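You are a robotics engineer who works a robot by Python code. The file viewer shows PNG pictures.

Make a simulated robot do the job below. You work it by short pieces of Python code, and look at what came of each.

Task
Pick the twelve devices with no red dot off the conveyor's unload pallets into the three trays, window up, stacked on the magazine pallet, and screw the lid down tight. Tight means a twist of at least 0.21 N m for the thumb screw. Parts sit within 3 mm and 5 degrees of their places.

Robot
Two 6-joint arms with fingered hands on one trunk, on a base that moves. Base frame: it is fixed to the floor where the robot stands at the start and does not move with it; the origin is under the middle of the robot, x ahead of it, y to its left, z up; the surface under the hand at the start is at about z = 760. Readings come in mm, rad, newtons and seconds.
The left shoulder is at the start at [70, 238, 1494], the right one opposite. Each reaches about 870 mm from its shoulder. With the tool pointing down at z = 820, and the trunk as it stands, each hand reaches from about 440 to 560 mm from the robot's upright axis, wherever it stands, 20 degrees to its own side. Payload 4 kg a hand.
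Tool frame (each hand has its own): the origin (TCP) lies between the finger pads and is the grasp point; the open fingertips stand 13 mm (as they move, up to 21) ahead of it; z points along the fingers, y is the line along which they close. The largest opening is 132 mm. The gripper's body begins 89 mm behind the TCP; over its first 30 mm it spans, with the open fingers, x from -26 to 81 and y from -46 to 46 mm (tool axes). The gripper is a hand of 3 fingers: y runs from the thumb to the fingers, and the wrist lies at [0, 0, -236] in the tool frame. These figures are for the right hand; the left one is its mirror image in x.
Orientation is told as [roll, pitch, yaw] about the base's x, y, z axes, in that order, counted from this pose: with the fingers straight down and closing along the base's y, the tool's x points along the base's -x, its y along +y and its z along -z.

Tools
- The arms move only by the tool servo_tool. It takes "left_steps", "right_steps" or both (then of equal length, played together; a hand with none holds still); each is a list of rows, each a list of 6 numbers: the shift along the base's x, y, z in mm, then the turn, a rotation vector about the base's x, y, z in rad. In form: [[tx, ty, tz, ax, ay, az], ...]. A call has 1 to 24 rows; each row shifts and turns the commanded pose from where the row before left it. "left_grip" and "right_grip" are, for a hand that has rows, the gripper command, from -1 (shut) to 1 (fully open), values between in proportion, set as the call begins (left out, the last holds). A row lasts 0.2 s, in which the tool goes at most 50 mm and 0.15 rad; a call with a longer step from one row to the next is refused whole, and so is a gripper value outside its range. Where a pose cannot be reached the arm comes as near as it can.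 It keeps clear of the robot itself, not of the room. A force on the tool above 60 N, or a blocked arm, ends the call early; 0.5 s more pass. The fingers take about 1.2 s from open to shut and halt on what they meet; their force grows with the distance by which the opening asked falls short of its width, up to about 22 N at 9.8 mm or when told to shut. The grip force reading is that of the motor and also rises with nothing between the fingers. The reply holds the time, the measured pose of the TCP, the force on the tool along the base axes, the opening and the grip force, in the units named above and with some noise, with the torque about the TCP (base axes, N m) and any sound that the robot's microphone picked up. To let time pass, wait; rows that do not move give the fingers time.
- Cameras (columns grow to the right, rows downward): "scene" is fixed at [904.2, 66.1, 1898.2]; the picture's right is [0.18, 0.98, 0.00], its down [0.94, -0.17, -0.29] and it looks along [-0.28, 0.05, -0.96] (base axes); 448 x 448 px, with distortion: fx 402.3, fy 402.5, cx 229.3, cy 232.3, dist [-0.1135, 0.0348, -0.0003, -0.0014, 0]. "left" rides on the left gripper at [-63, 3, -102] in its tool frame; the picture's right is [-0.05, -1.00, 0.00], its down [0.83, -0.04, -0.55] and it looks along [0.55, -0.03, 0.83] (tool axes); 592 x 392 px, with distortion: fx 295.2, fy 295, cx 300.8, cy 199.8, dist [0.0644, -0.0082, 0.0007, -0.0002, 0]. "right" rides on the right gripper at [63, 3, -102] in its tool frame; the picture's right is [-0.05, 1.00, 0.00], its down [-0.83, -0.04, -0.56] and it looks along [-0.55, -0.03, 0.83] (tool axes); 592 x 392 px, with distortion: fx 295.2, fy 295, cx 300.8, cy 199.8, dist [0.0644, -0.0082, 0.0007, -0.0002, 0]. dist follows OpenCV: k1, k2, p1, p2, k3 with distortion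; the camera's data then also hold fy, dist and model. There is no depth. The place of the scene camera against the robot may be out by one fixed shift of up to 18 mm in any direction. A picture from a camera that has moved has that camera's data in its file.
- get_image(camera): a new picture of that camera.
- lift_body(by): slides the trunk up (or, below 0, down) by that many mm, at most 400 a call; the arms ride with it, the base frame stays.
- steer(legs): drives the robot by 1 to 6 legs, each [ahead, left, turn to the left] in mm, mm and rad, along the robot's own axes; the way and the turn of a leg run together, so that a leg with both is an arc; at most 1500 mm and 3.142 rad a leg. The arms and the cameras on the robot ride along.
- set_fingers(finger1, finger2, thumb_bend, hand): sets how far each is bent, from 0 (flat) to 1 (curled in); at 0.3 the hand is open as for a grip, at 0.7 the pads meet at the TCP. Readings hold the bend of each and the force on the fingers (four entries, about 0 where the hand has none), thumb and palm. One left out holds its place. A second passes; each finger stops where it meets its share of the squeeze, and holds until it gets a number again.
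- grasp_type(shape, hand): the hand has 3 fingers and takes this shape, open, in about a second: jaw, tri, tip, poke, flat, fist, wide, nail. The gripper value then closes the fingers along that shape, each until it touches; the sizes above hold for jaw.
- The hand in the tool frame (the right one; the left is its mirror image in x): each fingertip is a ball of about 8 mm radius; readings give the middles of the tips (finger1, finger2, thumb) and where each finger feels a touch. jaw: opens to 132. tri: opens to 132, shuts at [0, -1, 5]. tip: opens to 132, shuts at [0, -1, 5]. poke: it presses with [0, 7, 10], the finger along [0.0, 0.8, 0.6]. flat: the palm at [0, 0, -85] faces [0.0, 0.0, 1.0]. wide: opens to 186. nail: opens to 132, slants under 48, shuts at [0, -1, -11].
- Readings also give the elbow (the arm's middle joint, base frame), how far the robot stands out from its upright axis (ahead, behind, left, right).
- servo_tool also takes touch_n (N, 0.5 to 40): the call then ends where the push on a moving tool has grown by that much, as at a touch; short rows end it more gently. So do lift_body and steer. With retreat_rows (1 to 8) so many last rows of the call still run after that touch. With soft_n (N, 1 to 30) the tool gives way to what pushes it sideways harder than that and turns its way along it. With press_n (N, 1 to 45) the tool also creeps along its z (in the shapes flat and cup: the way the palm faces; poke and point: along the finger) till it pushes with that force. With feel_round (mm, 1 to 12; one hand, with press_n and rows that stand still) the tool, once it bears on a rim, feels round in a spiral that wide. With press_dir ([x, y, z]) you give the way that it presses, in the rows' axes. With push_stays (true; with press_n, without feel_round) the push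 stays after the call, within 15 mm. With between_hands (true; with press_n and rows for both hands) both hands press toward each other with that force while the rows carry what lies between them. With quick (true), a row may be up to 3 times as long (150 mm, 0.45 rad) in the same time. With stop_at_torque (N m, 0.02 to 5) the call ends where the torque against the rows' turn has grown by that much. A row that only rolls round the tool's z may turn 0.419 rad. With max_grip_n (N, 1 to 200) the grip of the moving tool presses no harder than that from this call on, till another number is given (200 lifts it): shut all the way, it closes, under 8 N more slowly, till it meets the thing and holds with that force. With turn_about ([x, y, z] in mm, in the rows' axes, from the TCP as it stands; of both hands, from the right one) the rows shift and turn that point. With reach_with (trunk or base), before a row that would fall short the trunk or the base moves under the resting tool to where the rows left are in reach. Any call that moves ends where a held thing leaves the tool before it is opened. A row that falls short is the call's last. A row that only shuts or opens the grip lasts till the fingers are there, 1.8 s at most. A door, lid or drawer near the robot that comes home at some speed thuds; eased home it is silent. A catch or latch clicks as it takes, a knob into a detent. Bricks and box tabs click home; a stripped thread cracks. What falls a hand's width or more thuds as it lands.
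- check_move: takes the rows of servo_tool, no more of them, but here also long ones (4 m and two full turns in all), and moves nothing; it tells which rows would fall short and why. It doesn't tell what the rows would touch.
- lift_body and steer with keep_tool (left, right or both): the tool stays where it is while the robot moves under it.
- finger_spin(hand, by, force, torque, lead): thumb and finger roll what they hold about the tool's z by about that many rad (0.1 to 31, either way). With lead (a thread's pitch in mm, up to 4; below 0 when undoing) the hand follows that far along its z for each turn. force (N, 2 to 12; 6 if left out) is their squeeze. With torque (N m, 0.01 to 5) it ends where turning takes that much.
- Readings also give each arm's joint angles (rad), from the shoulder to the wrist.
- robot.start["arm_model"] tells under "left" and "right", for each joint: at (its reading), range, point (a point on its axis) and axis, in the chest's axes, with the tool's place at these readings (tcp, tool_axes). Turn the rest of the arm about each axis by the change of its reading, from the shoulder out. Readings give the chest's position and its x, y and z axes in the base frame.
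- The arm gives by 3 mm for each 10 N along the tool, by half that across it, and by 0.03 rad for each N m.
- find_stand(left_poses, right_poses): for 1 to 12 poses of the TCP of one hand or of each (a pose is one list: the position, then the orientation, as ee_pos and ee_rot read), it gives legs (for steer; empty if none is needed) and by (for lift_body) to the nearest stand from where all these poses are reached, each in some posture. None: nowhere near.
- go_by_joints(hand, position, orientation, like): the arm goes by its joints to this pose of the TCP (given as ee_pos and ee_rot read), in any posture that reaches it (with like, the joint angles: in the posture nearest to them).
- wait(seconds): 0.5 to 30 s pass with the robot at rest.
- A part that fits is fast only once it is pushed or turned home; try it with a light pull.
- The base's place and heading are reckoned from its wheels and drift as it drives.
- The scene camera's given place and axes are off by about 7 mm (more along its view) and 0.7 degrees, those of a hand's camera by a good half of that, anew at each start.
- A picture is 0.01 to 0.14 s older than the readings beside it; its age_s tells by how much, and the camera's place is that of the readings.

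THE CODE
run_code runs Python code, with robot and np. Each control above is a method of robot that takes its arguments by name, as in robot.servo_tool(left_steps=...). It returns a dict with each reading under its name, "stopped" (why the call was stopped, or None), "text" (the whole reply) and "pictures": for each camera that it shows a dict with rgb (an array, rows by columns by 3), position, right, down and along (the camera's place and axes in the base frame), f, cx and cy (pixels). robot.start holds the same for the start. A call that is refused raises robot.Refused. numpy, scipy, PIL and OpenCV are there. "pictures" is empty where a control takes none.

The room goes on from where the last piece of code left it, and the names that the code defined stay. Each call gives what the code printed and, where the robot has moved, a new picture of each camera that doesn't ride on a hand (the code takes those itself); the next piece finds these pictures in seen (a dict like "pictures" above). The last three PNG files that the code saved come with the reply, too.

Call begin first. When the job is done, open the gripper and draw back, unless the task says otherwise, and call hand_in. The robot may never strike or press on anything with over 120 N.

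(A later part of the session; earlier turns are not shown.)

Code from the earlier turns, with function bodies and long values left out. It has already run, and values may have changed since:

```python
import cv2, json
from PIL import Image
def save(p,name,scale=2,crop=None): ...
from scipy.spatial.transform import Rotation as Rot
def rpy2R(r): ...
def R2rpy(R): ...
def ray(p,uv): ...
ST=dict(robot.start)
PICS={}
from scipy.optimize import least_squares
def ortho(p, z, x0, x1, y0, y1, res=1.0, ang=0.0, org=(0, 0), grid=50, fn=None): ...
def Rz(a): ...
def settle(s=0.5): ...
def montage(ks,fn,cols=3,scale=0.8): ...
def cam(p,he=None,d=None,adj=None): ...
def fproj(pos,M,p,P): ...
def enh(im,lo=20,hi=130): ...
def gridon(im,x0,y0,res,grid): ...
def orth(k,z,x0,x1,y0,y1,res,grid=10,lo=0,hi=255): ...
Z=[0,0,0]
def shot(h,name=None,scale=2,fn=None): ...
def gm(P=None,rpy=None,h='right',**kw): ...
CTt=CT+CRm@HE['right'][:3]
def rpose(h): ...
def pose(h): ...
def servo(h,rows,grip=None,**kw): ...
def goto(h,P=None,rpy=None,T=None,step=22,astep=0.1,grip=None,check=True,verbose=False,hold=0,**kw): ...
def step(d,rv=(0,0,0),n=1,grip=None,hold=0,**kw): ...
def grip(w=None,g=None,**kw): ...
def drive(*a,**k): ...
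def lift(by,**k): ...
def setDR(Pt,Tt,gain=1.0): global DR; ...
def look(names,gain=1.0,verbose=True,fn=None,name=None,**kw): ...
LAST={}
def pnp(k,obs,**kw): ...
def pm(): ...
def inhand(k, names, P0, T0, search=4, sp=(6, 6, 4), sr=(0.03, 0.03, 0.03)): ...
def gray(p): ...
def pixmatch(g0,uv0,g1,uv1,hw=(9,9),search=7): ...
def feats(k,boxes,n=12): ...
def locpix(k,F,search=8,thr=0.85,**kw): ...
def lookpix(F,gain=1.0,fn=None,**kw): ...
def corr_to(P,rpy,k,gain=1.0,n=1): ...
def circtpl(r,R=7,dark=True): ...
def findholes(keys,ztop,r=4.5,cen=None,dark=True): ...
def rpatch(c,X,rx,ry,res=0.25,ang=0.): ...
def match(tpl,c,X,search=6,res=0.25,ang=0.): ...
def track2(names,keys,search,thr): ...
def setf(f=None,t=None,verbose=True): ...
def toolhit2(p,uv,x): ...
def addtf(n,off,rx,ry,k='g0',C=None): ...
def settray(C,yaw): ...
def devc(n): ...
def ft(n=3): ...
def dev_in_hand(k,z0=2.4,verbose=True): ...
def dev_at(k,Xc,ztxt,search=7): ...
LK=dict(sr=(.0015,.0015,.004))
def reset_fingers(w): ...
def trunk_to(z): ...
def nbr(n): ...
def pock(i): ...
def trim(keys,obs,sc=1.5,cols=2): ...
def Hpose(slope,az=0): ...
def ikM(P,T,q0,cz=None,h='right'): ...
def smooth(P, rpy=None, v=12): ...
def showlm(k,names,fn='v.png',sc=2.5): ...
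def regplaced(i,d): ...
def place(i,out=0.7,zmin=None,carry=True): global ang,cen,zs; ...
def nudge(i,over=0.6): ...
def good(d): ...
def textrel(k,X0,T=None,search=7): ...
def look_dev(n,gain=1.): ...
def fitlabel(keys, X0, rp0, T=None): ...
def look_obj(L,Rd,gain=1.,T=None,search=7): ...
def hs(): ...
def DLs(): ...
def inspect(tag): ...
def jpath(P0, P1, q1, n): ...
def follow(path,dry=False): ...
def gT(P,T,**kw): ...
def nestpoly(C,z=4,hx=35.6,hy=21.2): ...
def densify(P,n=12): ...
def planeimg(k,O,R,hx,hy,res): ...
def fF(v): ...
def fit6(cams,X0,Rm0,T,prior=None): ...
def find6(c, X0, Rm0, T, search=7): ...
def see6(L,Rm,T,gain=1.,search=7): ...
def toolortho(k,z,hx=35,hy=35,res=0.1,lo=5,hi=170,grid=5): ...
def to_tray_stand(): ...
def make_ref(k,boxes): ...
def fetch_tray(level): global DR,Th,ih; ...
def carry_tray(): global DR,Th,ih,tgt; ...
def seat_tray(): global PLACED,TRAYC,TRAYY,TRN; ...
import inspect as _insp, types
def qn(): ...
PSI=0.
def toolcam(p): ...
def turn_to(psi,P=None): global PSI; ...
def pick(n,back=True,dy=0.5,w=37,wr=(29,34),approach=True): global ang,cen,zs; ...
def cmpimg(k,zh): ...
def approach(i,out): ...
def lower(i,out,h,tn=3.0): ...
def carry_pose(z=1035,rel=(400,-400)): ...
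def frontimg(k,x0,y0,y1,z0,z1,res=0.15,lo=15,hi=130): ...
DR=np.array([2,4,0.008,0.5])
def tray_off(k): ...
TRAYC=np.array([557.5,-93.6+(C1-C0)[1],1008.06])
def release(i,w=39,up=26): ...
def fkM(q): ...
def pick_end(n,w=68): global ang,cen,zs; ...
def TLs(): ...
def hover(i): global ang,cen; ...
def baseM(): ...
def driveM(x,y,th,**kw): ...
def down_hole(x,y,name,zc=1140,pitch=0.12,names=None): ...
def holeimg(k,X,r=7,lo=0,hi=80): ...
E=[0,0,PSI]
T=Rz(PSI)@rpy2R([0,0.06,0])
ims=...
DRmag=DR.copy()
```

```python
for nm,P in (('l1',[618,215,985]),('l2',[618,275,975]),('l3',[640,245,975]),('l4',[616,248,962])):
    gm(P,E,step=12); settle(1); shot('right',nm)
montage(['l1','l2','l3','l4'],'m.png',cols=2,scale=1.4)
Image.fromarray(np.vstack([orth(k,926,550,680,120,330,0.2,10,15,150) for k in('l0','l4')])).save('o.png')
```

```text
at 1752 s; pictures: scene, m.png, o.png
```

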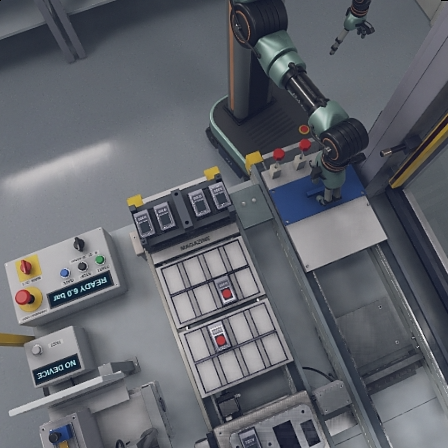

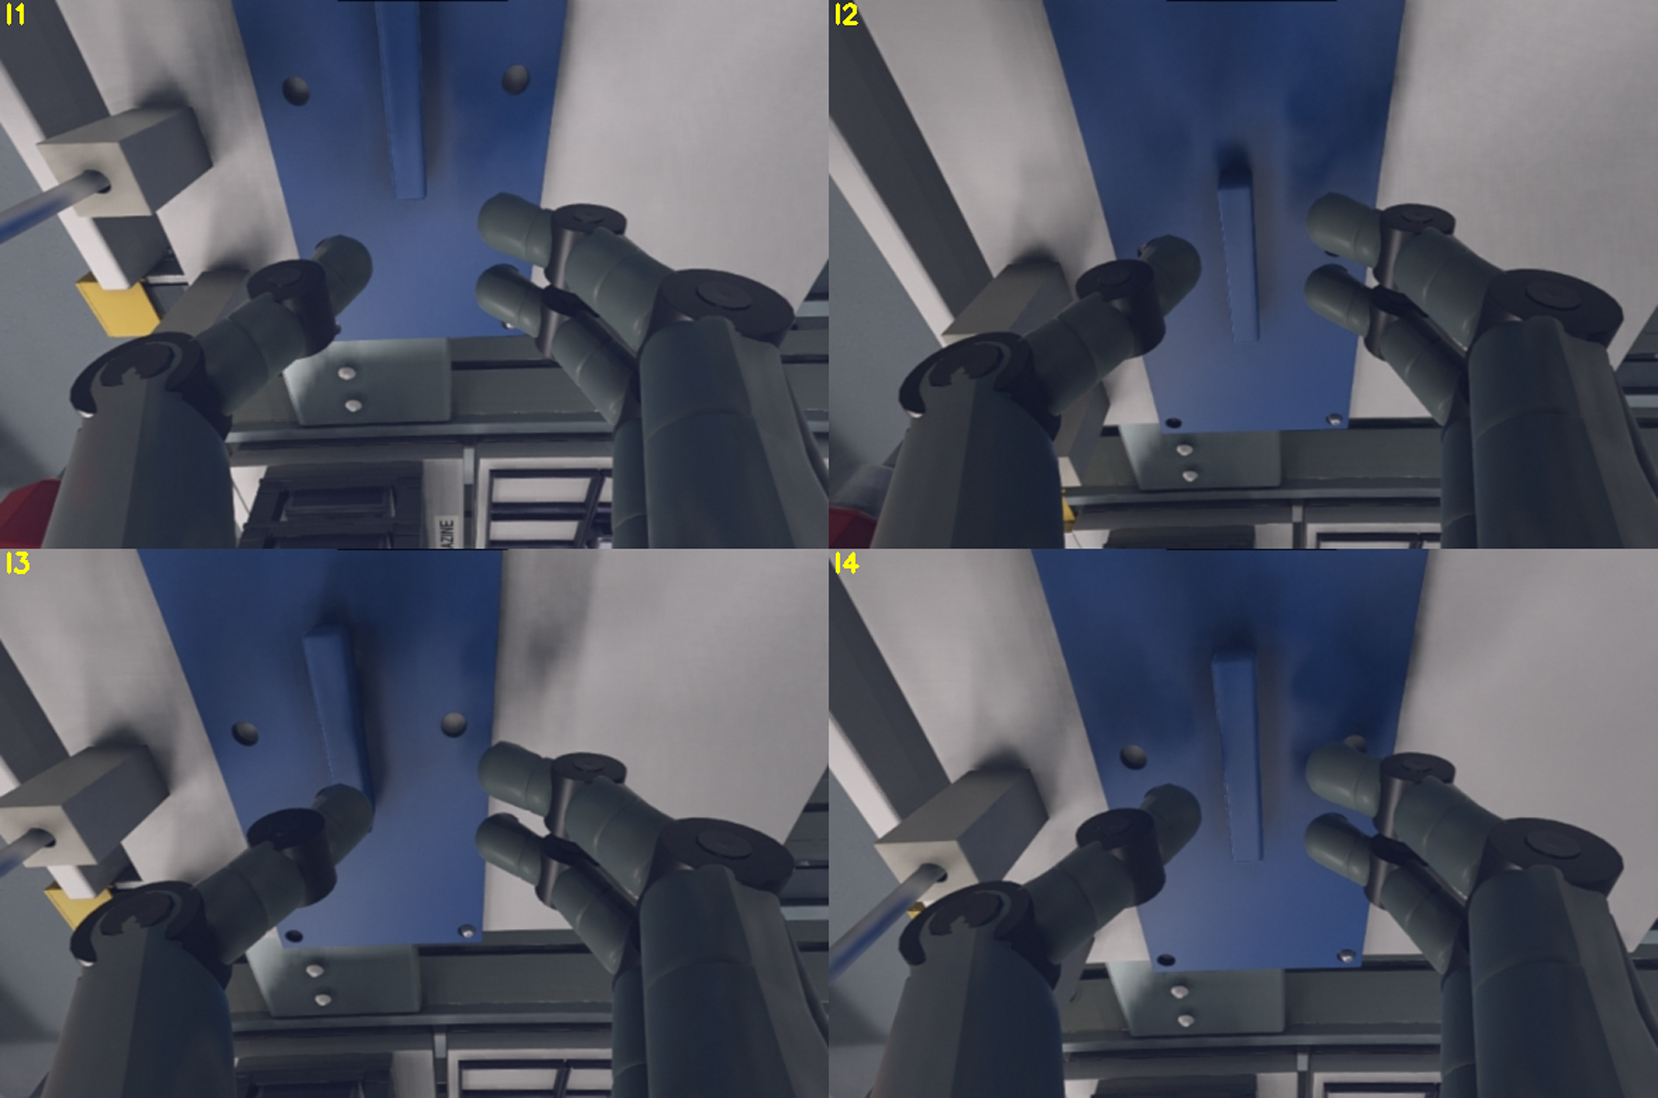

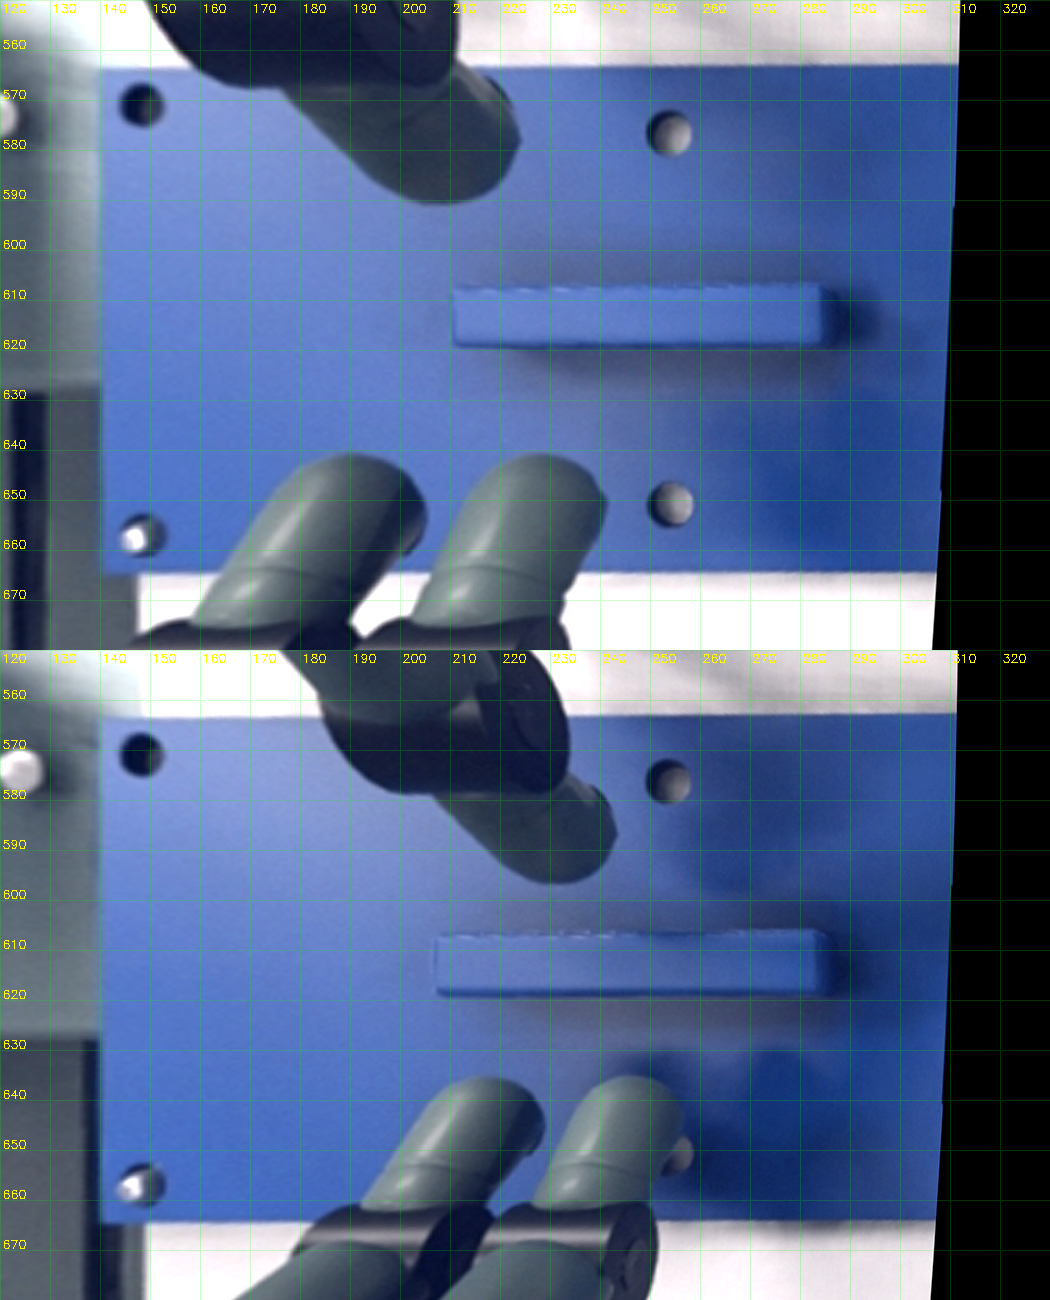

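```python
from scipy.ndimage import map_coordinates
def blue(p):
    im=p['rgb'].astype('f4'); return cv2.GaussianBlur(im[...,2]-im[...,0],(0,0),0.5)
LW,LL,RH,RC=50.8,114.5,4.4,4.3
def lidmodel(camL):
    pts=[];nrm=[];tag=[]
    for y in np.arange(-110,111,3.):
        for s in(-1,1): pts.append([s*LW,y,0]); nrm.append([s,0,0]); tag.append('x%+d'%s)
    for x in np.arange(-47,48,2.):
        for s in(-1,1):
            if s*camL[1]<LL: pts.append([x,s*LL,0]); nrm.append([0,s,0]); tag.append('y%+d'%s)
    for nm,(cx,cy,r) in dict(hA=(-37.8,0,RH),hB=(37.8,0,RH),c1=(-43.8,-107.5,RC),c2=(43.8,-107.5,RC),c3=(-43.8,107.5,RC),c4=(43.8,107.5,RC)).items():
        a0=np.arctan2(camL[1]-cy,camL[0]-cx)
        for a in a0+np.linspace(-1.4,1.4,13): pts.append([cx+r*np.cos(a),cy+r*np.sin(a),0]); nrm.append([-np.cos(a),-np.sin(a),0]); tag.append(nm)
    return np.array(pts),np.array(nrm,float),np.array(tag)
def projs(c,W): return fproj(c['position'],np.stack([c['right'],c['down'],c['along']],1),c,W)
def fitlid(c,x0,rng=(8,3,2,2),prior=(50,50,50,.05,.05,.1),verbose=False,minstep=14):
    B=blue(c); x=np.array(x0,float); x0=x.copy()
    for R_ in rng:
        Rm=Rot.from_euler('xyz',x[3:]).as_matrix(); P,N,tag=lidmodel(Rm.T@(c['position']-x[:3]))
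        W=x[:3]+P@Rm.T; ok=((W-c['position'])@c['along']>30); W,P,N,tag=W[ok],P[ok],N[ok],tag[ok]
        uv=projs(c,W); Tn=np.cross(N,[0,0,1])@Rm.T; t=projs(c,W+0.3*Tn)-uv; t/=np.linalg.norm(t,axis=1)[:,None]; n=np.c_[t[:,1],-t[:,0]]
        n*=np.sign(((projs(c,W+0.3*N@Rm.T)-uv)*n).sum(1))[:,None]
        s=np.arange(-R_-2,R_+2.01,.25); S_=uv[:,None]+n[:,None]*s[None,:,None]
        prof=map_coordinates(B,[S_[...,1],S_[...,0]],order=1,mode='constant',cval=np.nan)
        g=prof[:,:-8]-prof[:,8:]; g=np.nan_to_num(g,nan=-99); j=g.argmax(1); gm_=g.max(1); I=np.arange(len(j))
        w=np.clip(g-0.6*gm_[:,None],0,None)*(np.abs(np.arange(g.shape[1])[None]-j[:,None])<8); d=(w*s[4:-4]).sum(1)/np.maximum(w.sum(1),1e-6)
        ok=(gm_>minstep)&(j>0)&(j<g.shape[1]-1)&(prof[I,j]>28)&np.isfinite(prof).all(1)
        Q=uv+n*d[:,None]; P,n,Q,tag=P[ok],n[ok],Q[ok],tag[ok]
        f=lambda x:np.r_[((projs(c,x[:3]+P@Rot.from_euler('xyz',x[3:]).as_matrix().T)-Q)*n).sum(1)/0.3,(x-x0)/np.array(prior)]
        r=least_squares(f,x,loss='cauchy' if R_<4 else 'soft_l1',x_scale=[1,1,1,.01,.01,.01]); x=r.x
    e=r.fun[:-6]*0.3; LAST.update(n='%d/%d'%((np.abs(e)<.6).sum(),len(e)),med=round(float(np.median(np.abs(e))),2))
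    if verbose: print('   ',{t_:(int((tag==t_).sum()),round(float(np.median(e[tag==t_])),2)) for t_ in sorted(set(tag.tolist()))})
    return x
LF={}
for k in ['l0','l1','l2','l3','l4']:
    LF[k]=fitlid(cam(k),[614,253,923,0,0,0],prior=(50,50,50,.006,.006,.1),verbose=True); print(k,np.round(LF[k][:3],2),np.round(LF[k][3:],4),LAST['n'],LAST['med'])
def lidcam(k):
    c=cam(k); x=LF[k]; Rm=Rot.from_euler('xyz',x[3:]).as_matrix()
    c.update(position=Rm.T@(c['position']-x[:3]),right=Rm.T@c['right'],down=Rm.T@c['down'],along=Rm.T@c['along']); return c
Image.fromarray(np.hstack([np.vstack([gridon(enh(ortho(lidcam(k),h,-15,15,-45,45,0.12,grid=0),30,130),-15,-45,0.12,5) for k in['l0','l2','l3','l4']]) for h in(14,20)])).save('o.png')
```

```text
{'c1': (6, 1.5), 'c2': (13, 0.89), 'hA': (13, 0.64), 'hB': (13, 0.71), 'x+1': (33, -0.01), 'x-1': (37, -0.0), 'y-1': (48, -0.03)}
l0 [613.77 253.58 925.41] [0.0021 0.0024 0.0031] 131/163 0.09
    {'c1': (3, 2.05), 'c2': (3, 0.77), 'hA': (13, 1.0), 'hB': (13, 0.98), 'x+1': (25, -0.02), 'x-1': (30, 0.0), 'y-1': (46, -0.01)}
l1 [613.83 252.72 925.12] [ 0.0017 -0.0052  0.0049] 109/133 0.09
    {'c1': (1, 1.75), 'c2': (13, 1.14), 'hA': (3, 0.49), 'x+1': (44, 0.01), 'x-1': (35, 0.02), 'y-1': (48, -0.03)}
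l2 [613.68 253.15 925.6 ] [ 0.002  -0.0015  0.005 ] 133/144 0.09
    {'c1': (2, 1.61), 'c2': (13, 1.13), 'hA': (13, 0.81), 'hB': (13, 0.58), 'x+1': (41, -0.02), 'x-1': (35, -0.0), 'y-1': (48, -0.03)}
l3 [614.54 254.87 925.76] [ 0.0013 -0.0009  0.0026] 136/165 0.09
    {'c1': (5, 1.66), 'c2': (13, 1.37), 'hA': (13, 0.87), 'hB': (2, 1.52), 'x+1': (34, 0.06), 'x-1': (35, 0.02), 'y-1': (48, -0.05)}
l4 [613.45 253.26 925.38] [ 0.0013 -0.0018  0.0043] 123/150 0.11
at 1752 s; pictures: o.png
```

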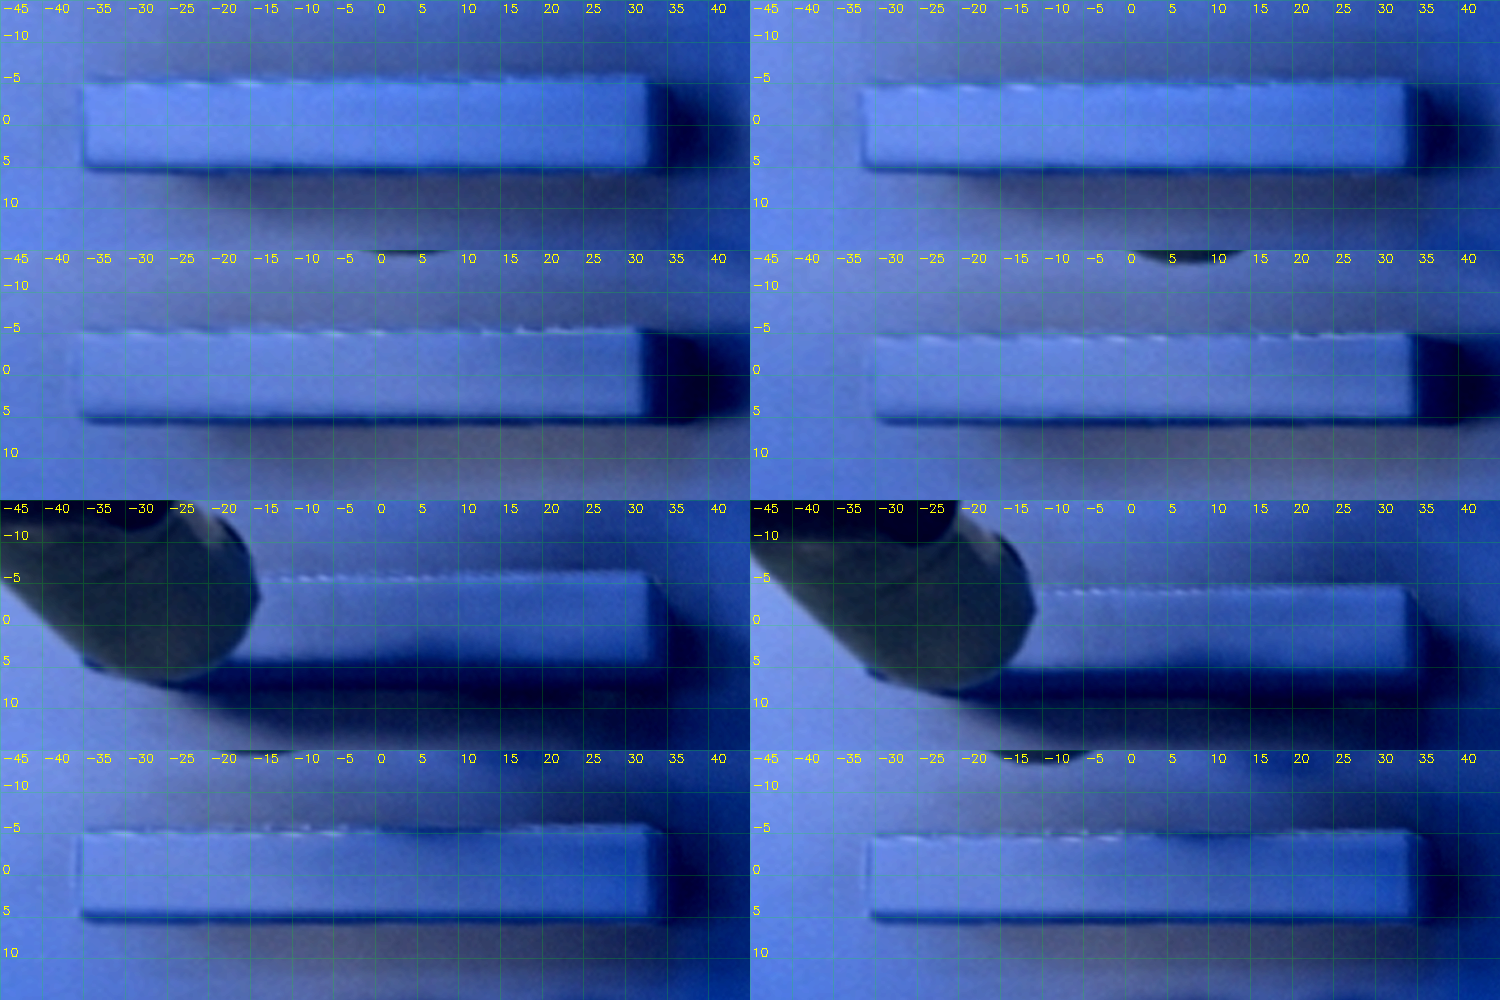

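```python
rows=[]
for k in ['l0','l1','l3','l4']:
    rows.append(np.hstack([gridon(enh(ortho(lidcam(k),0,cx-8,cx+8,cy-8,cy+8,0.05,grid=0),20,140),cx-8,cy-8,0.05,2) for cx,cy in((-38,0),(38,0),(-44,-108),(44,-108))]))
Image.fromarray(np.vstack(rows)).save('o.png')
```

```text
at 1752 s; pictures: o.png
```

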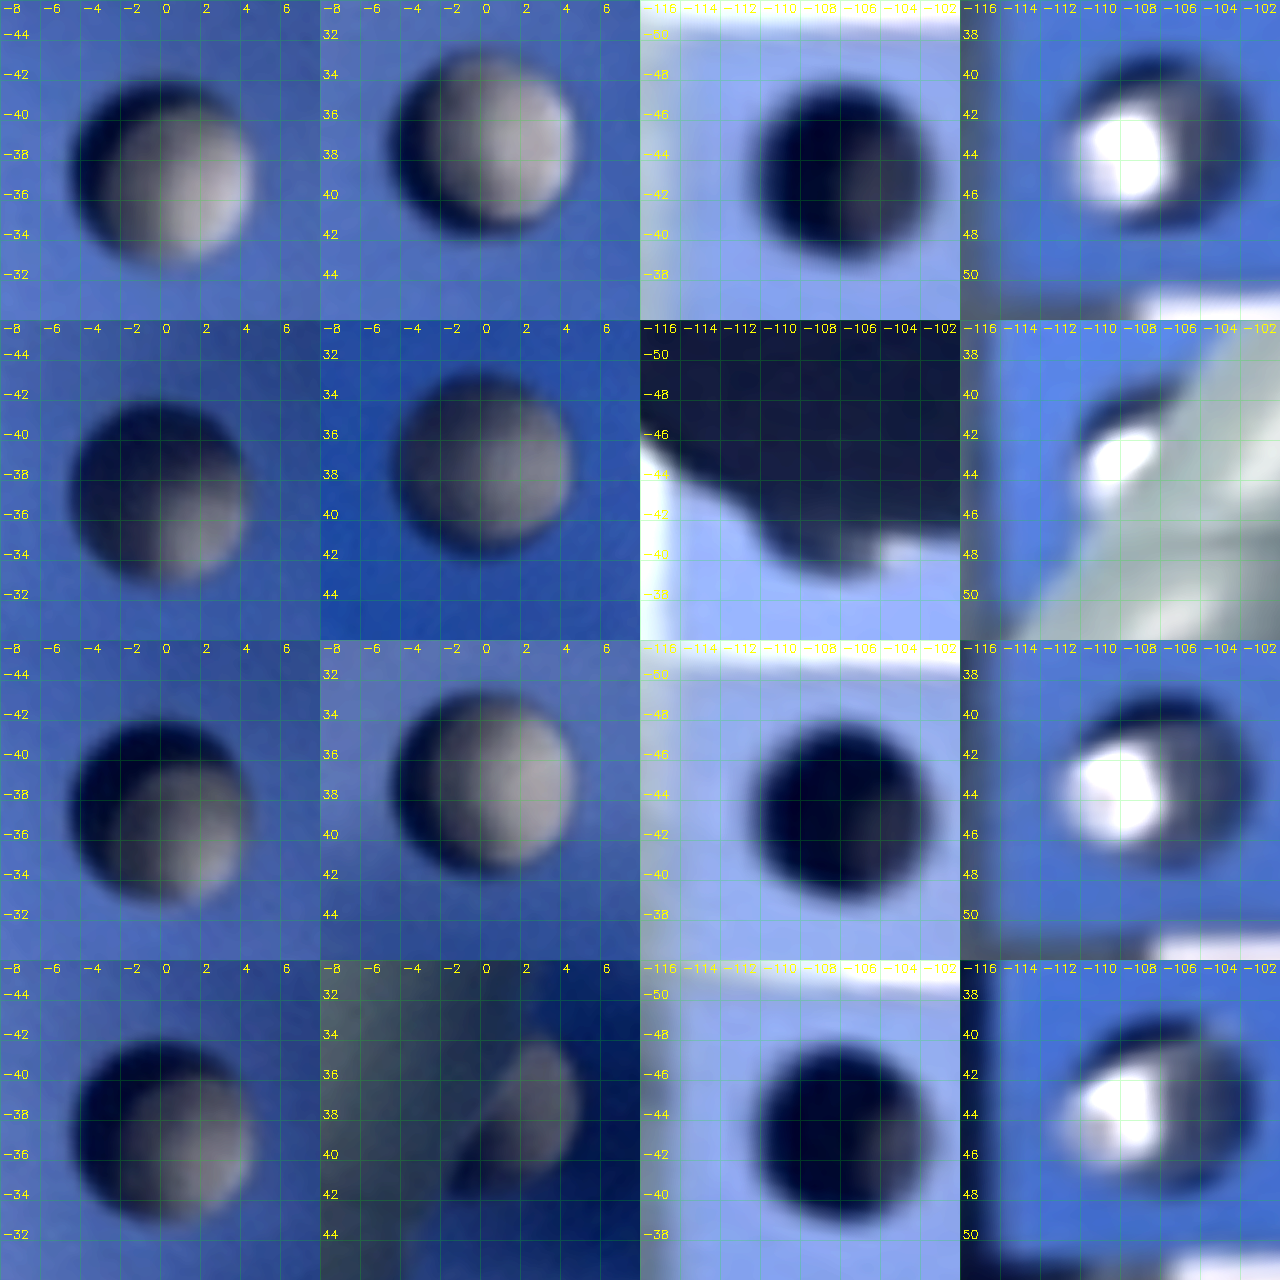

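```python
LW,LL,RH,RC=51.5,116.2,4.7,4.7
exec(_insp.getsource(lidmodel).replace('43.8,','43.85,').replace('107.5','107.4'))
def lid_rel(x0,name='lr',fn=None,prior=(50,50,50,.008,.008,.1),verbose=False):
    settle(); shot('right',name,fn=fn); x=fitlid(toolcam(PICS[name]),x0,prior=prior,verbose=verbose)
    print('  lid in hand frame',np.round(x[:3],2),np.round(x[3:],4),LAST['n'],LAST['med']); return x
x=lid_rel([-2,5,-39,0,0,0],verbose=True)
step([x[0]-0.85,x[1],x[2]+28],[0,0,x[5]],n=3); x=lid_rel([0.85,0,-28,0,0,0])
step([x[0]-0.85,x[1],x[2]+20],[0,0,x[5]*.7],n=3,touch_n=3); x=lid_rel([0.85,0,-20,0,0,0])
step([(x[0]-0.85)*.7,x[1]*.7,x[2]+14.5],n=4,touch_n=2.5); x=lid_rel([0.85,0,-15,0,0,0],fn='v.png',verbose=True); pm(); print(ST['right_touch'],ST['right_mean force'])
```

```text
{'c1': (4, -0.27), 'c2': (13, -0.3), 'hA': (13, -0.16), 'hB': (3, 0.57), 'x+1': (34, 0.02), 'x-1': (32, 0.03), 'y-1': (48, 0.03)}
  lid in hand frame [ -2.39   4.04 -36.25] [ 0.0064 -0.0035 -0.0005] 141/147 0.1
  lid in hand frame [  0.85   1.01 -28.32] [ 0.0057 -0.0016 -0.0005] 135/139 0.09
  lid in hand frame [  1.56  -0.96 -19.2 ] [ 0.0066 -0.0015 -0.0004] 113/117 0.09
    {'c1': (3, -0.29), 'c2': (13, -0.33), 'hA': (2, 0.34), 'x+1': (32, 0.01), 'x-1': (34, 0.02), 'y-1': (48, 0.04)}
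  lid in hand frame [  1.35  -0.72 -16.14] [ 0.0062 -0.0014 -0.0004] 130/132 0.1
read [613.3 252.2 939.3] [-1.000e-03 -2.000e-03 -1.565e+00] F [-0.5, 0.0, -0.2] T [-0.01, -0.01, 0.0] w 30.8 g 0.0 ff [0.1, 0.1, 0.0, 0.1, 0.0, 0.1] stop None
[None, None, [0.1, -32.1, 3.6]] [0.19, 0.3, -0.14]
at 1757 s; pictures: scene, v.png
```

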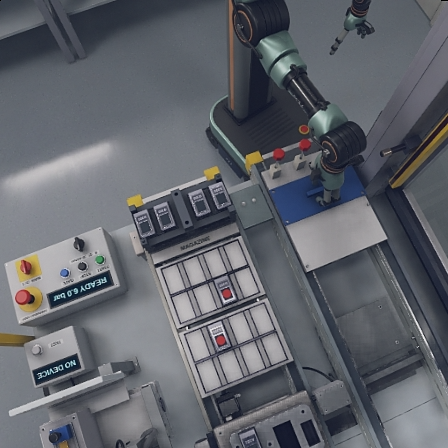

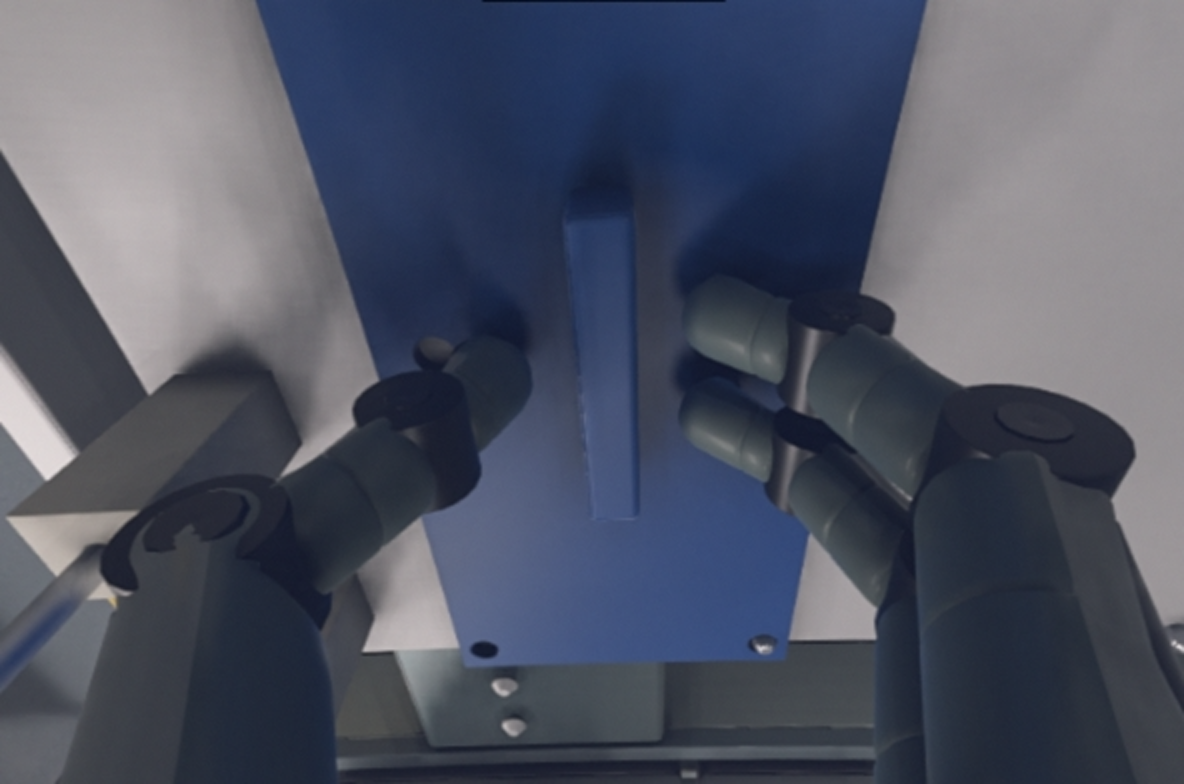

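```python
step([0.4,-0.5,-1.3],n=2,touch_n=2.5); x=lid_rel([0.85,0,-15,0,0,0]); print(ST['right_mean force'],ST['right_finger forces'])
grip(15); grip(g=-1); settle(1); pm(); print(ST['right_touch']); x=lid_rel(x)
assert 5<ST['right_width']<12
step([0,0,6],n=4); x=lid_rel(x,prior=(50,50,50,.05,.05,.1)); print(ST['right_mean force'])
step([0,0,12],n=4); x=lid_rel(x,prior=(50,50,50,.05,.05,.1),fn='v.png',verbose=True); pm(); print(ST['right_mean force'],ST['right_touch'])
```

```text
>> stopped in row 2 (right hand): the force on the tool changed by as much as was asked; the commanded pose now lies on the row's line, as far along as the tool got
  lid in hand frame [  0.42  -1.39 -15.59] [ 0.0067 -0.0014 -0.0007] 123/125 0.09
[-0.2, -0.27, 0.78] [1.3, 0.0, 0.0, 0.1, 0.0, 0.0]
read [615.8 253.7 936.9] [-1.000e-03 -2.000e-03 -1.565e+00] F [0.0, -0.2, -0.5] T [-0.03, -0.01, 0.0] w 12.1 g 21.8 ff [8.7, 8.7, 0.0, 0.0, 17.4, 0.1] stop None
[[11.6, 6.2, 3.9], [-11.8, 6.4, 3.7], [0.2, -6.3, 3.3]]
  lid in hand frame [  1.36  -1.9  -14.7 ] [0.0068 0.0006 0.001 ] 116/119 0.1
Traceback (most recent call last):
  File "code176", line 3, in <module>
    assert 5<ST['right_width']<12
           ^^^^^^^^^^^^^^^^^^^^^^
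AssertionError
at 1762 s; pictures: scene
```

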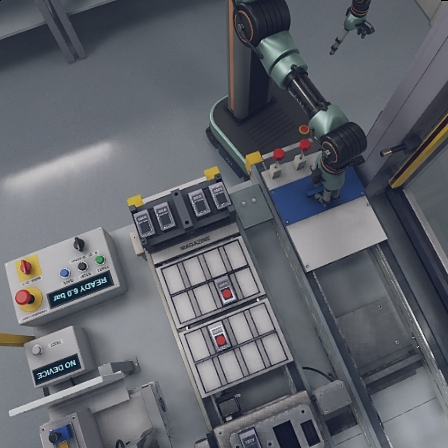

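```python
PR=(50,50,50,.05,.05,.1)
step([0,0,6],n=4); x=lid_rel(x,prior=PR); print(ST['right_mean force'])
step([0,0,12],n=4); x=lid_rel(x,prior=PR,fn='v.png',verbose=True); pm(); print(ST['right_mean force'],ST['right_touch'])
```

```text
lid in hand frame [  1.21  -1.54 -14.78] [0.021  0.0182 0.0032] 133/140 0.08
[-0.57, 0.01, -1.23]
    {'c1': (3, -0.11), 'c2': (13, -0.31), 'hA': (5, -0.04), 'x+1': (33, -0.05), 'x-1': (40, -0.0), 'y-1': (48, 0.03)}
  lid in hand frame [  1.22  -1.53 -14.8 ] [0.0207 0.0185 0.0035] 137/142 0.09
read [613.4 252.1 955.5] [-1.000e-03 -2.000e-03 -1.565e+00] F [-0.8, 0.7, -0.8] T [-0.01, -0.01, 0.02] w 12.0 g 22.0 ff [8.7, 8.5, 0.1, 0.1, 17.1, 0.1] stop None
[-0.18, -0.25, -1.36] [[11.9, 6.1, 4.2], [-11.8, 5.8, 3.4], [0.2, -5.9, 3.8]]
at 1765 s; pictures: scene, v.png
```

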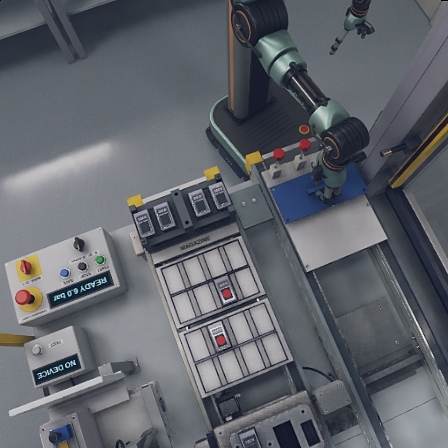

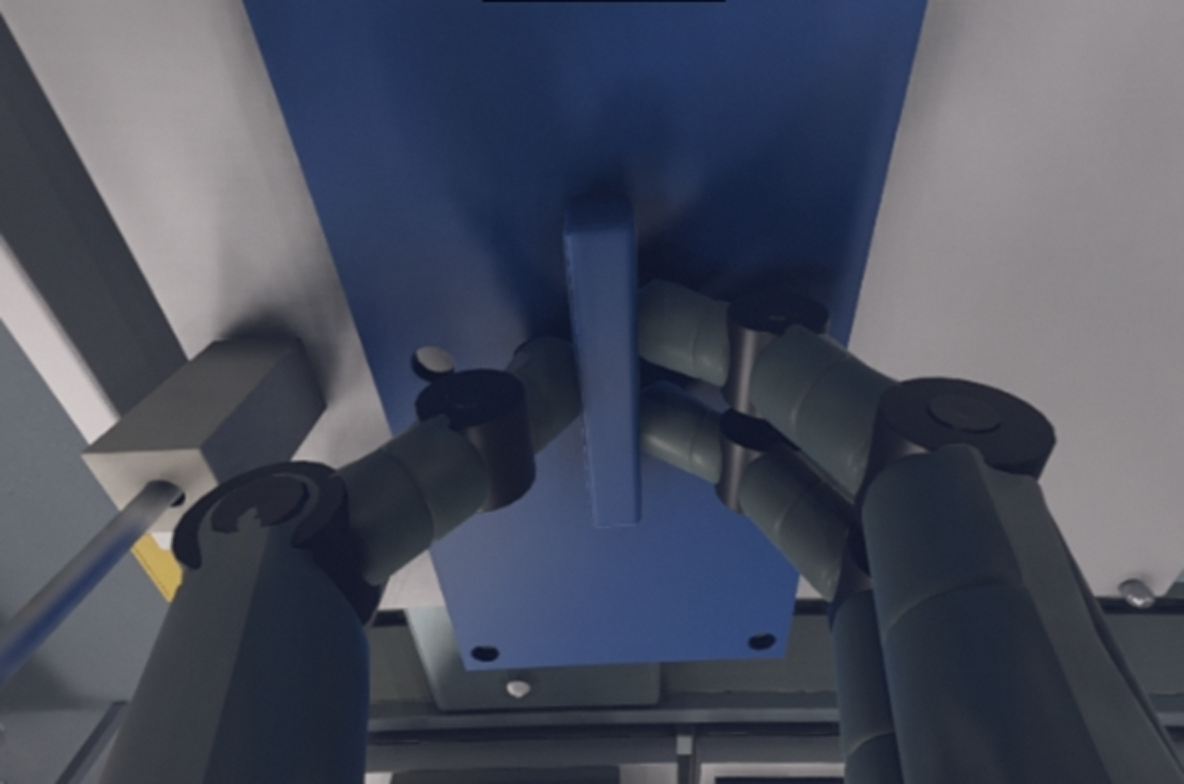

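```python
def depth_feat(k0,uv,others,zs_=np.arange(740,1010,1.0),r=9):
    c0=cam(k0); g0=gray(PICS[k0]); du=np.array([[a,b] for b in range(-r,r+1) for a in range(-r,r+1)],float); U=uv+du
    t=map_coordinates(g0.astype('f4'),[U[:,1],U[:,0]],order=1); t=(t-t.mean())/t.std(); D=np.array([ray(c0,u).ravel() for u in U[[0,2*r,-2*r-1,-1]]])
    wu=(du+r)/(2*r); Dd=(D[0]*((1-wu[:,0])*(1-wu[:,1]))[:,None]+D[1]*(wu[:,0]*(1-wu[:,1]))[:,None]+D[2]*((1-wu[:,0])*wu[:,1])[:,None]+D[3]*(wu[:,0]*wu[:,1])[:,None])
    sc=np.zeros((len(others),len(zs_)))
    for i,k in enumerate(others):
        c=cam(k); g=gray(PICS[k]).astype('f4')
        for j,z in enumerate(zs_):
            W=c0['position']+Dd*((z-c0['position'][2])/Dd[:,2])[:,None]; q=projs(c,W); s=map_coordinates(g,[q[:,1],q[:,0]],order=1); sc[i,j]=np.mean((s-s.mean())/(s.std()+1e-3)*t)
    return [(float(zs_[s.argmax()]),round(float(s.max()),2)) for s in sc]
Fc=feats('e8',[(262,338,400,382,880),(400,335,465,380,880),(455,12,580,125,926.5)],10)
for k_,uv,X in Fc: print(uv,depth_feat('e8',uv,['s1','v256','v280','dB']))
```

```text
[334. 339.] [(846.0, 0.98), (843.0, 0.99), (834.0, 1.0), (1009.0, 0.73)]
[355. 338.] [(848.0, 0.95), (843.0, 0.96), (833.0, 0.94), (810.0, 0.82)]
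[337. 367.] [(852.0, 0.97), (845.0, 0.97), (832.0, 0.99), (757.0, 0.76)]
[291. 367.] [(860.0, 0.96), (851.0, 0.95), (841.0, 0.96), (765.0, 0.71)]
[268. 368.] [(853.0, 0.92), (848.0, 0.9), (830.0, 0.95), (886.0, 0.48)]
[357. 366.] [(843.0, 0.95), (838.0, 0.93), (829.0, 0.98), (768.0, 0.79)]
[325. 367.] [(853.0, 0.97), (846.0, 0.97), (830.0, 0.99), (834.0, 0.62)]
[325. 356.] [(850.0, 0.99), (846.0, 0.99), (833.0, 1.0), (802.0, 0.83)]
[389. 366.] [(837.0, 0.96), (832.0, 0.96), (830.0, 0.99), (786.0, 0.84)]
[272. 357.] [(861.0, 0.99), (857.0, 0.98), (841.0, 1.0), (855.0, 0.78)]
[450. 340.] [(843.0, 0.92), (842.0, 0.88), (839.0, 0.96), (797.0, 0.96)]
[441. 364.] [(845.0, 0.86), (849.0, 0.85), (836.0, 0.93), (783.0, 0.9)]
[428. 367.] [(843.0, 0.97), (834.0, 0.96), (827.0, 0.99), (781.0, 0.92)]
[450. 349.] [(842.0, 0.91), (843.0, 0.81), (838.0, 0.95), (790.0, 0.96)]
[413. 361.] [(852.0, 0.98), (846.0, 0.96), (838.0, 0.95), (759.0, 0.9)]
[400. 365.] [(852.0, 0.99), (846.0, 0.98), (840.0, 0.97), (760.0, 0.91)]
[412. 341.] [(844.0, 0.95), (844.0, 0.93), (834.0, 0.97), (796.0, 0.83)]
[539. 105.] [(915.0, 0.98), (915.0, 0.96), (922.0, 0.96), (921.0, 0.92)]
[548.  84.] [(813.0, 0.9), (824.0, 0.92), (971.0, 0.93), (911.0, 0.66)]
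[455.  79.] [(815.0, 0.91), (826.0, 0.96), (920.0, 0.99), (858.0, 0.6)]
[570.  83.] [(839.0, 0.0), (897.0, 0.0), (924.0, 0.97), (772.0, 0.72)]
[469.  17.] [(740.0, 0.0), (740.0, 0.0), (923.0, 0.99), (740.0, 0.0)]
[560. 103.] [(926.0, 0.0), (961.0, 0.0), (922.0, 0.98), (923.0, 0.87)]
[566.  93.] [(881.0, 0.0), (928.0, 0.0), (922.0, 0.96), (947.0, 0.38)]
[554.  73.] [(811.0, 0.88), (823.0, 0.94), (919.0, 0.96), (907.0, 0.0)]
[544.  94.] [(913.0, 0.88), (914.0, 0.96), (922.0, 0.95), (914.0, 0.68)]
at 1765 s; pictures: none, as the robot has not moved
```

```python
F1=feats('e8',[(262,338,400,382,842),(400,335,465,380,840),(455,12,580,125,924)],14); print(len(F1))
LC=np.array([557.5,-92.4,1012.06])
def lid_target(x):
    Rl=Rot.from_euler('xyz',x[3:]).as_matrix(); T=Rl.T@rpy2R([0,0,PSI]); return LC-Rl.T@x[:3],T
xl=x.copy(); tgt,Th=lid_target(xl); print(tgt,R2rpy(Th))
smooth([620,252,1047],Th,v=9); x=lid_rel(xl,prior=PR); assert np.abs(x-xl)[:3].max()<1.5
smooth([612,40,1047],Th,v=14); DR=DRmag.copy(); smooth([tgt[0],tgt[1],1046],Th,v=11)
xl=lid_rel(x,prior=PR); tgt,Th=lid_target(xl)
smooth(tgt+[0,0,15],Th,v=5); k=lookpix(F1,gain=.7,fn='v.png'); print(np.round(PICS[k]['tcp'][0]-tgt,2),np.round(Rot.from_matrix(PICS[k]['tcp'][1]@Th.T).as_rotvec(),4))
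```

```text
30
[ 556.01422095  -90.56412966 1026.79918651] [ 0.01858854 -0.02066949 -1.5743191 ]
  lid in hand frame [  1.32  -1.41 -14.71] [0.0216 0.0487 0.0051] 135/142 0.11
  lid in hand frame [  1.36  -1.48 -15.1 ] [0.031  0.0391 0.0079] 127/135 0.12
v296 seen TCP [ 557.92  -92.22 1042.96] [ 0.0342 -0.0298 -1.5904] off [ 2.36 -1.77  0.92] n 18/19 med 0.22 DR [ 6.722 12.937  0.019 -2.317]
[ 2.36 -1.77 15.92] [ 0.001   0.0052 -0.0119]
at 1779 s; pictures: scene, v.png
```

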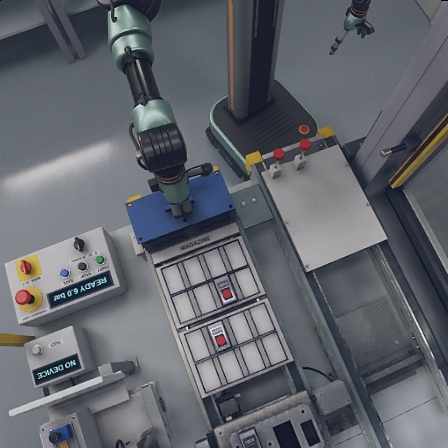

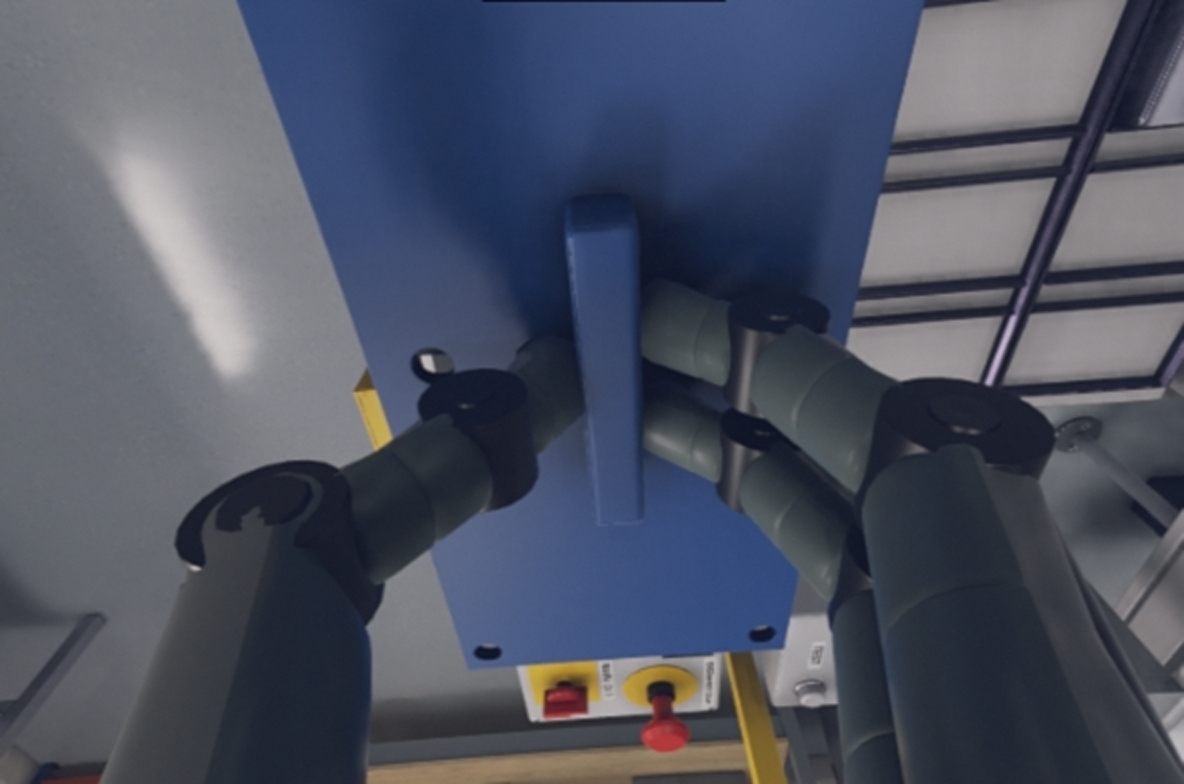

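```python
def lid_step(h,gain=.6,**kw):
    global xl,tgt,Th
    gT(tgt+[0,0,h],Th,step=3,**kw); k=lookpix(F1,gain=gain); Pt,Tt=PICS[k]['tcp']
    xl=fitlid(toolcam(PICS[k]),xl,prior=PR); tgt,Th=lid_target(xl)
    Rh=Tt@rpy2R([0,0,PSI]).T; C=Pt+Rh@xl[:3]; Rl=Rh@Rot.from_euler('xyz',xl[3:]).as_matrix()
    print('   lid off',np.round(C-LC,2),'rot',np.round(Rot.from_matrix(Rl).as_rotvec(),4),'in hand',np.round(xl[:3],2),np.round(xl[3:],3),'F',ST['right_mean force']); return k,C-LC
k,o=lid_step(13); k,o=lid_step(10.5,.5)
if np.abs(o[:2]).max()>0.6: k,o=lid_step(10,.4)
save(PICS[k],'v.png')
```

```text
v297 seen TCP [ 552.01  -91.63 1044.78] [ 0.0432 -0.0258 -1.576 ] off [-3.55 -1.19  4.74] n 20/22 med 0.32 DR [ 4.419 12.308  0.021  0.525]
   lid off [-3.49 -0.93 17.76] rot [ 0.0043 -0.0036  0.003 ] in hand [  1.35  -1.3  -15.07] [0.03  0.039 0.008] F [0.1, 0.14, -1.17]
v298 seen TCP [ 554.65  -91.04 1039.45] [ 0.0434 -0.0257 -1.5759] off [-0.92 -0.41  1.93] n 21/23 med 0.31 DR [ 3.8   12.178  0.023  1.489]
   lid off [-0.85 -0.24 12.48] rot [ 0.0033 -0.002   0.0019] in hand [  1.36  -1.2  -15.02] [0.029 0.041 0.007] F [0.08, -0.09, -1.56]
v299 seen TCP [ 556.2   -90.65 1035.61] [ 0.0421 -0.0272 -1.5786] off [ 0.66  0.1  -1.36] n 23/24 med 0.29 DR [ 4.097 12.202  0.022  0.944]
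   lid off [0.71 0.19 8.6 ] rot [ 0.0014 -0.001  -0.0015] in hand [  1.4   -1.13 -15.06] [0.029 0.041 0.006] F [0.14, -0.29, -1.14]
at 1783 s; pictures: scene, v.png
```

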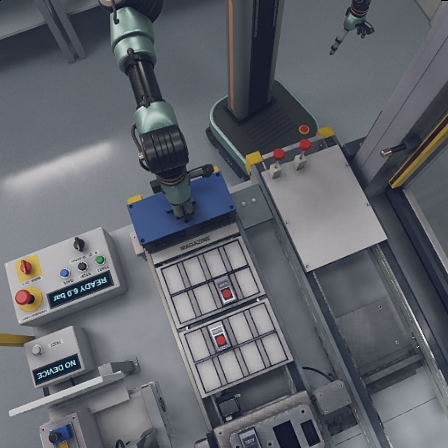

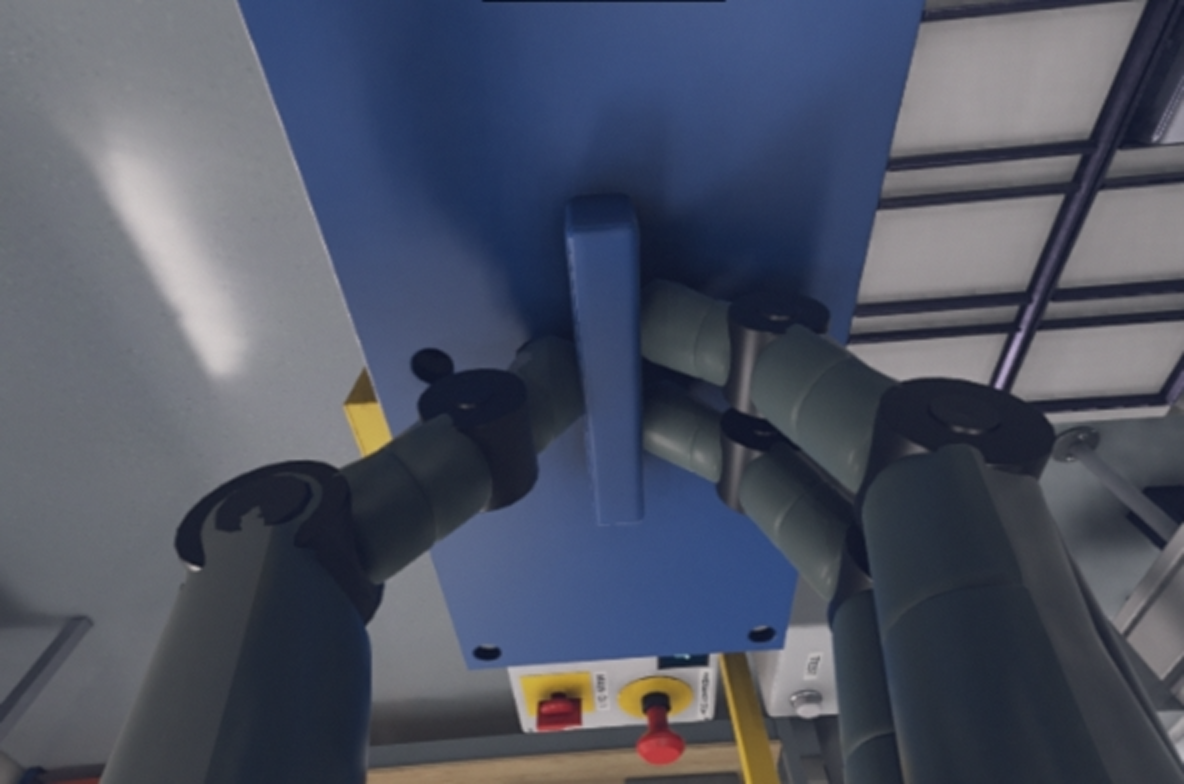

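```python
step([-0.4,-0.1,-5],n=4,touch_n=3); k=lookpix(F1,gain=0); print(np.round(PICS[k]['tcp'][0]-tgt,2),ST['right_mean force'])
if ST['right_mean force'][2]<1:
    step([0,0,-6],n=4,touch_n=3.5); k=lookpix(F1,gain=0,fn='v.png'); print(np.round(PICS[k]['tcp'][0]-tgt,2),ST['right_mean force'],ST['right_torque'])
x=fitlid(toolcam(PICS[k]),xl,prior=PR); print(np.round(x,3))
```

```text
v300 seen TCP [ 555.33  -91.35 1031.31] [ 0.0421 -0.0272 -1.5786] off [-0.07 -0.54 -0.11] n 23/24 med 0.24 DR [ 4.097 12.202  0.022  0.944]
[-0.17 -0.52  4.3 ] [0.2, 0.42, -1.5]
  >> stopped in row 4 (right hand): the force on the tool changed by as much as was asked; the commanded pose now lies on the row's line, as far along as the tool got
v301 seen TCP [ 555.74  -91.38 1028.92] [ 0.0415 -0.0277 -1.5795] off [ 0.83  1.95 -0.86] n 23/24 med 0.27 DR [ 4.097 12.202  0.022  0.944]
[ 0.25 -0.55  1.91] [0.24, 0.55, -0.22] [-0.02, -0.03, -0.02]
[ 1.4460e+00 -1.1030e+00 -1.4839e+01  3.0000e-02  3.9000e-02  6.0000e-03]
at 1786 s; pictures: scene, v.png
```

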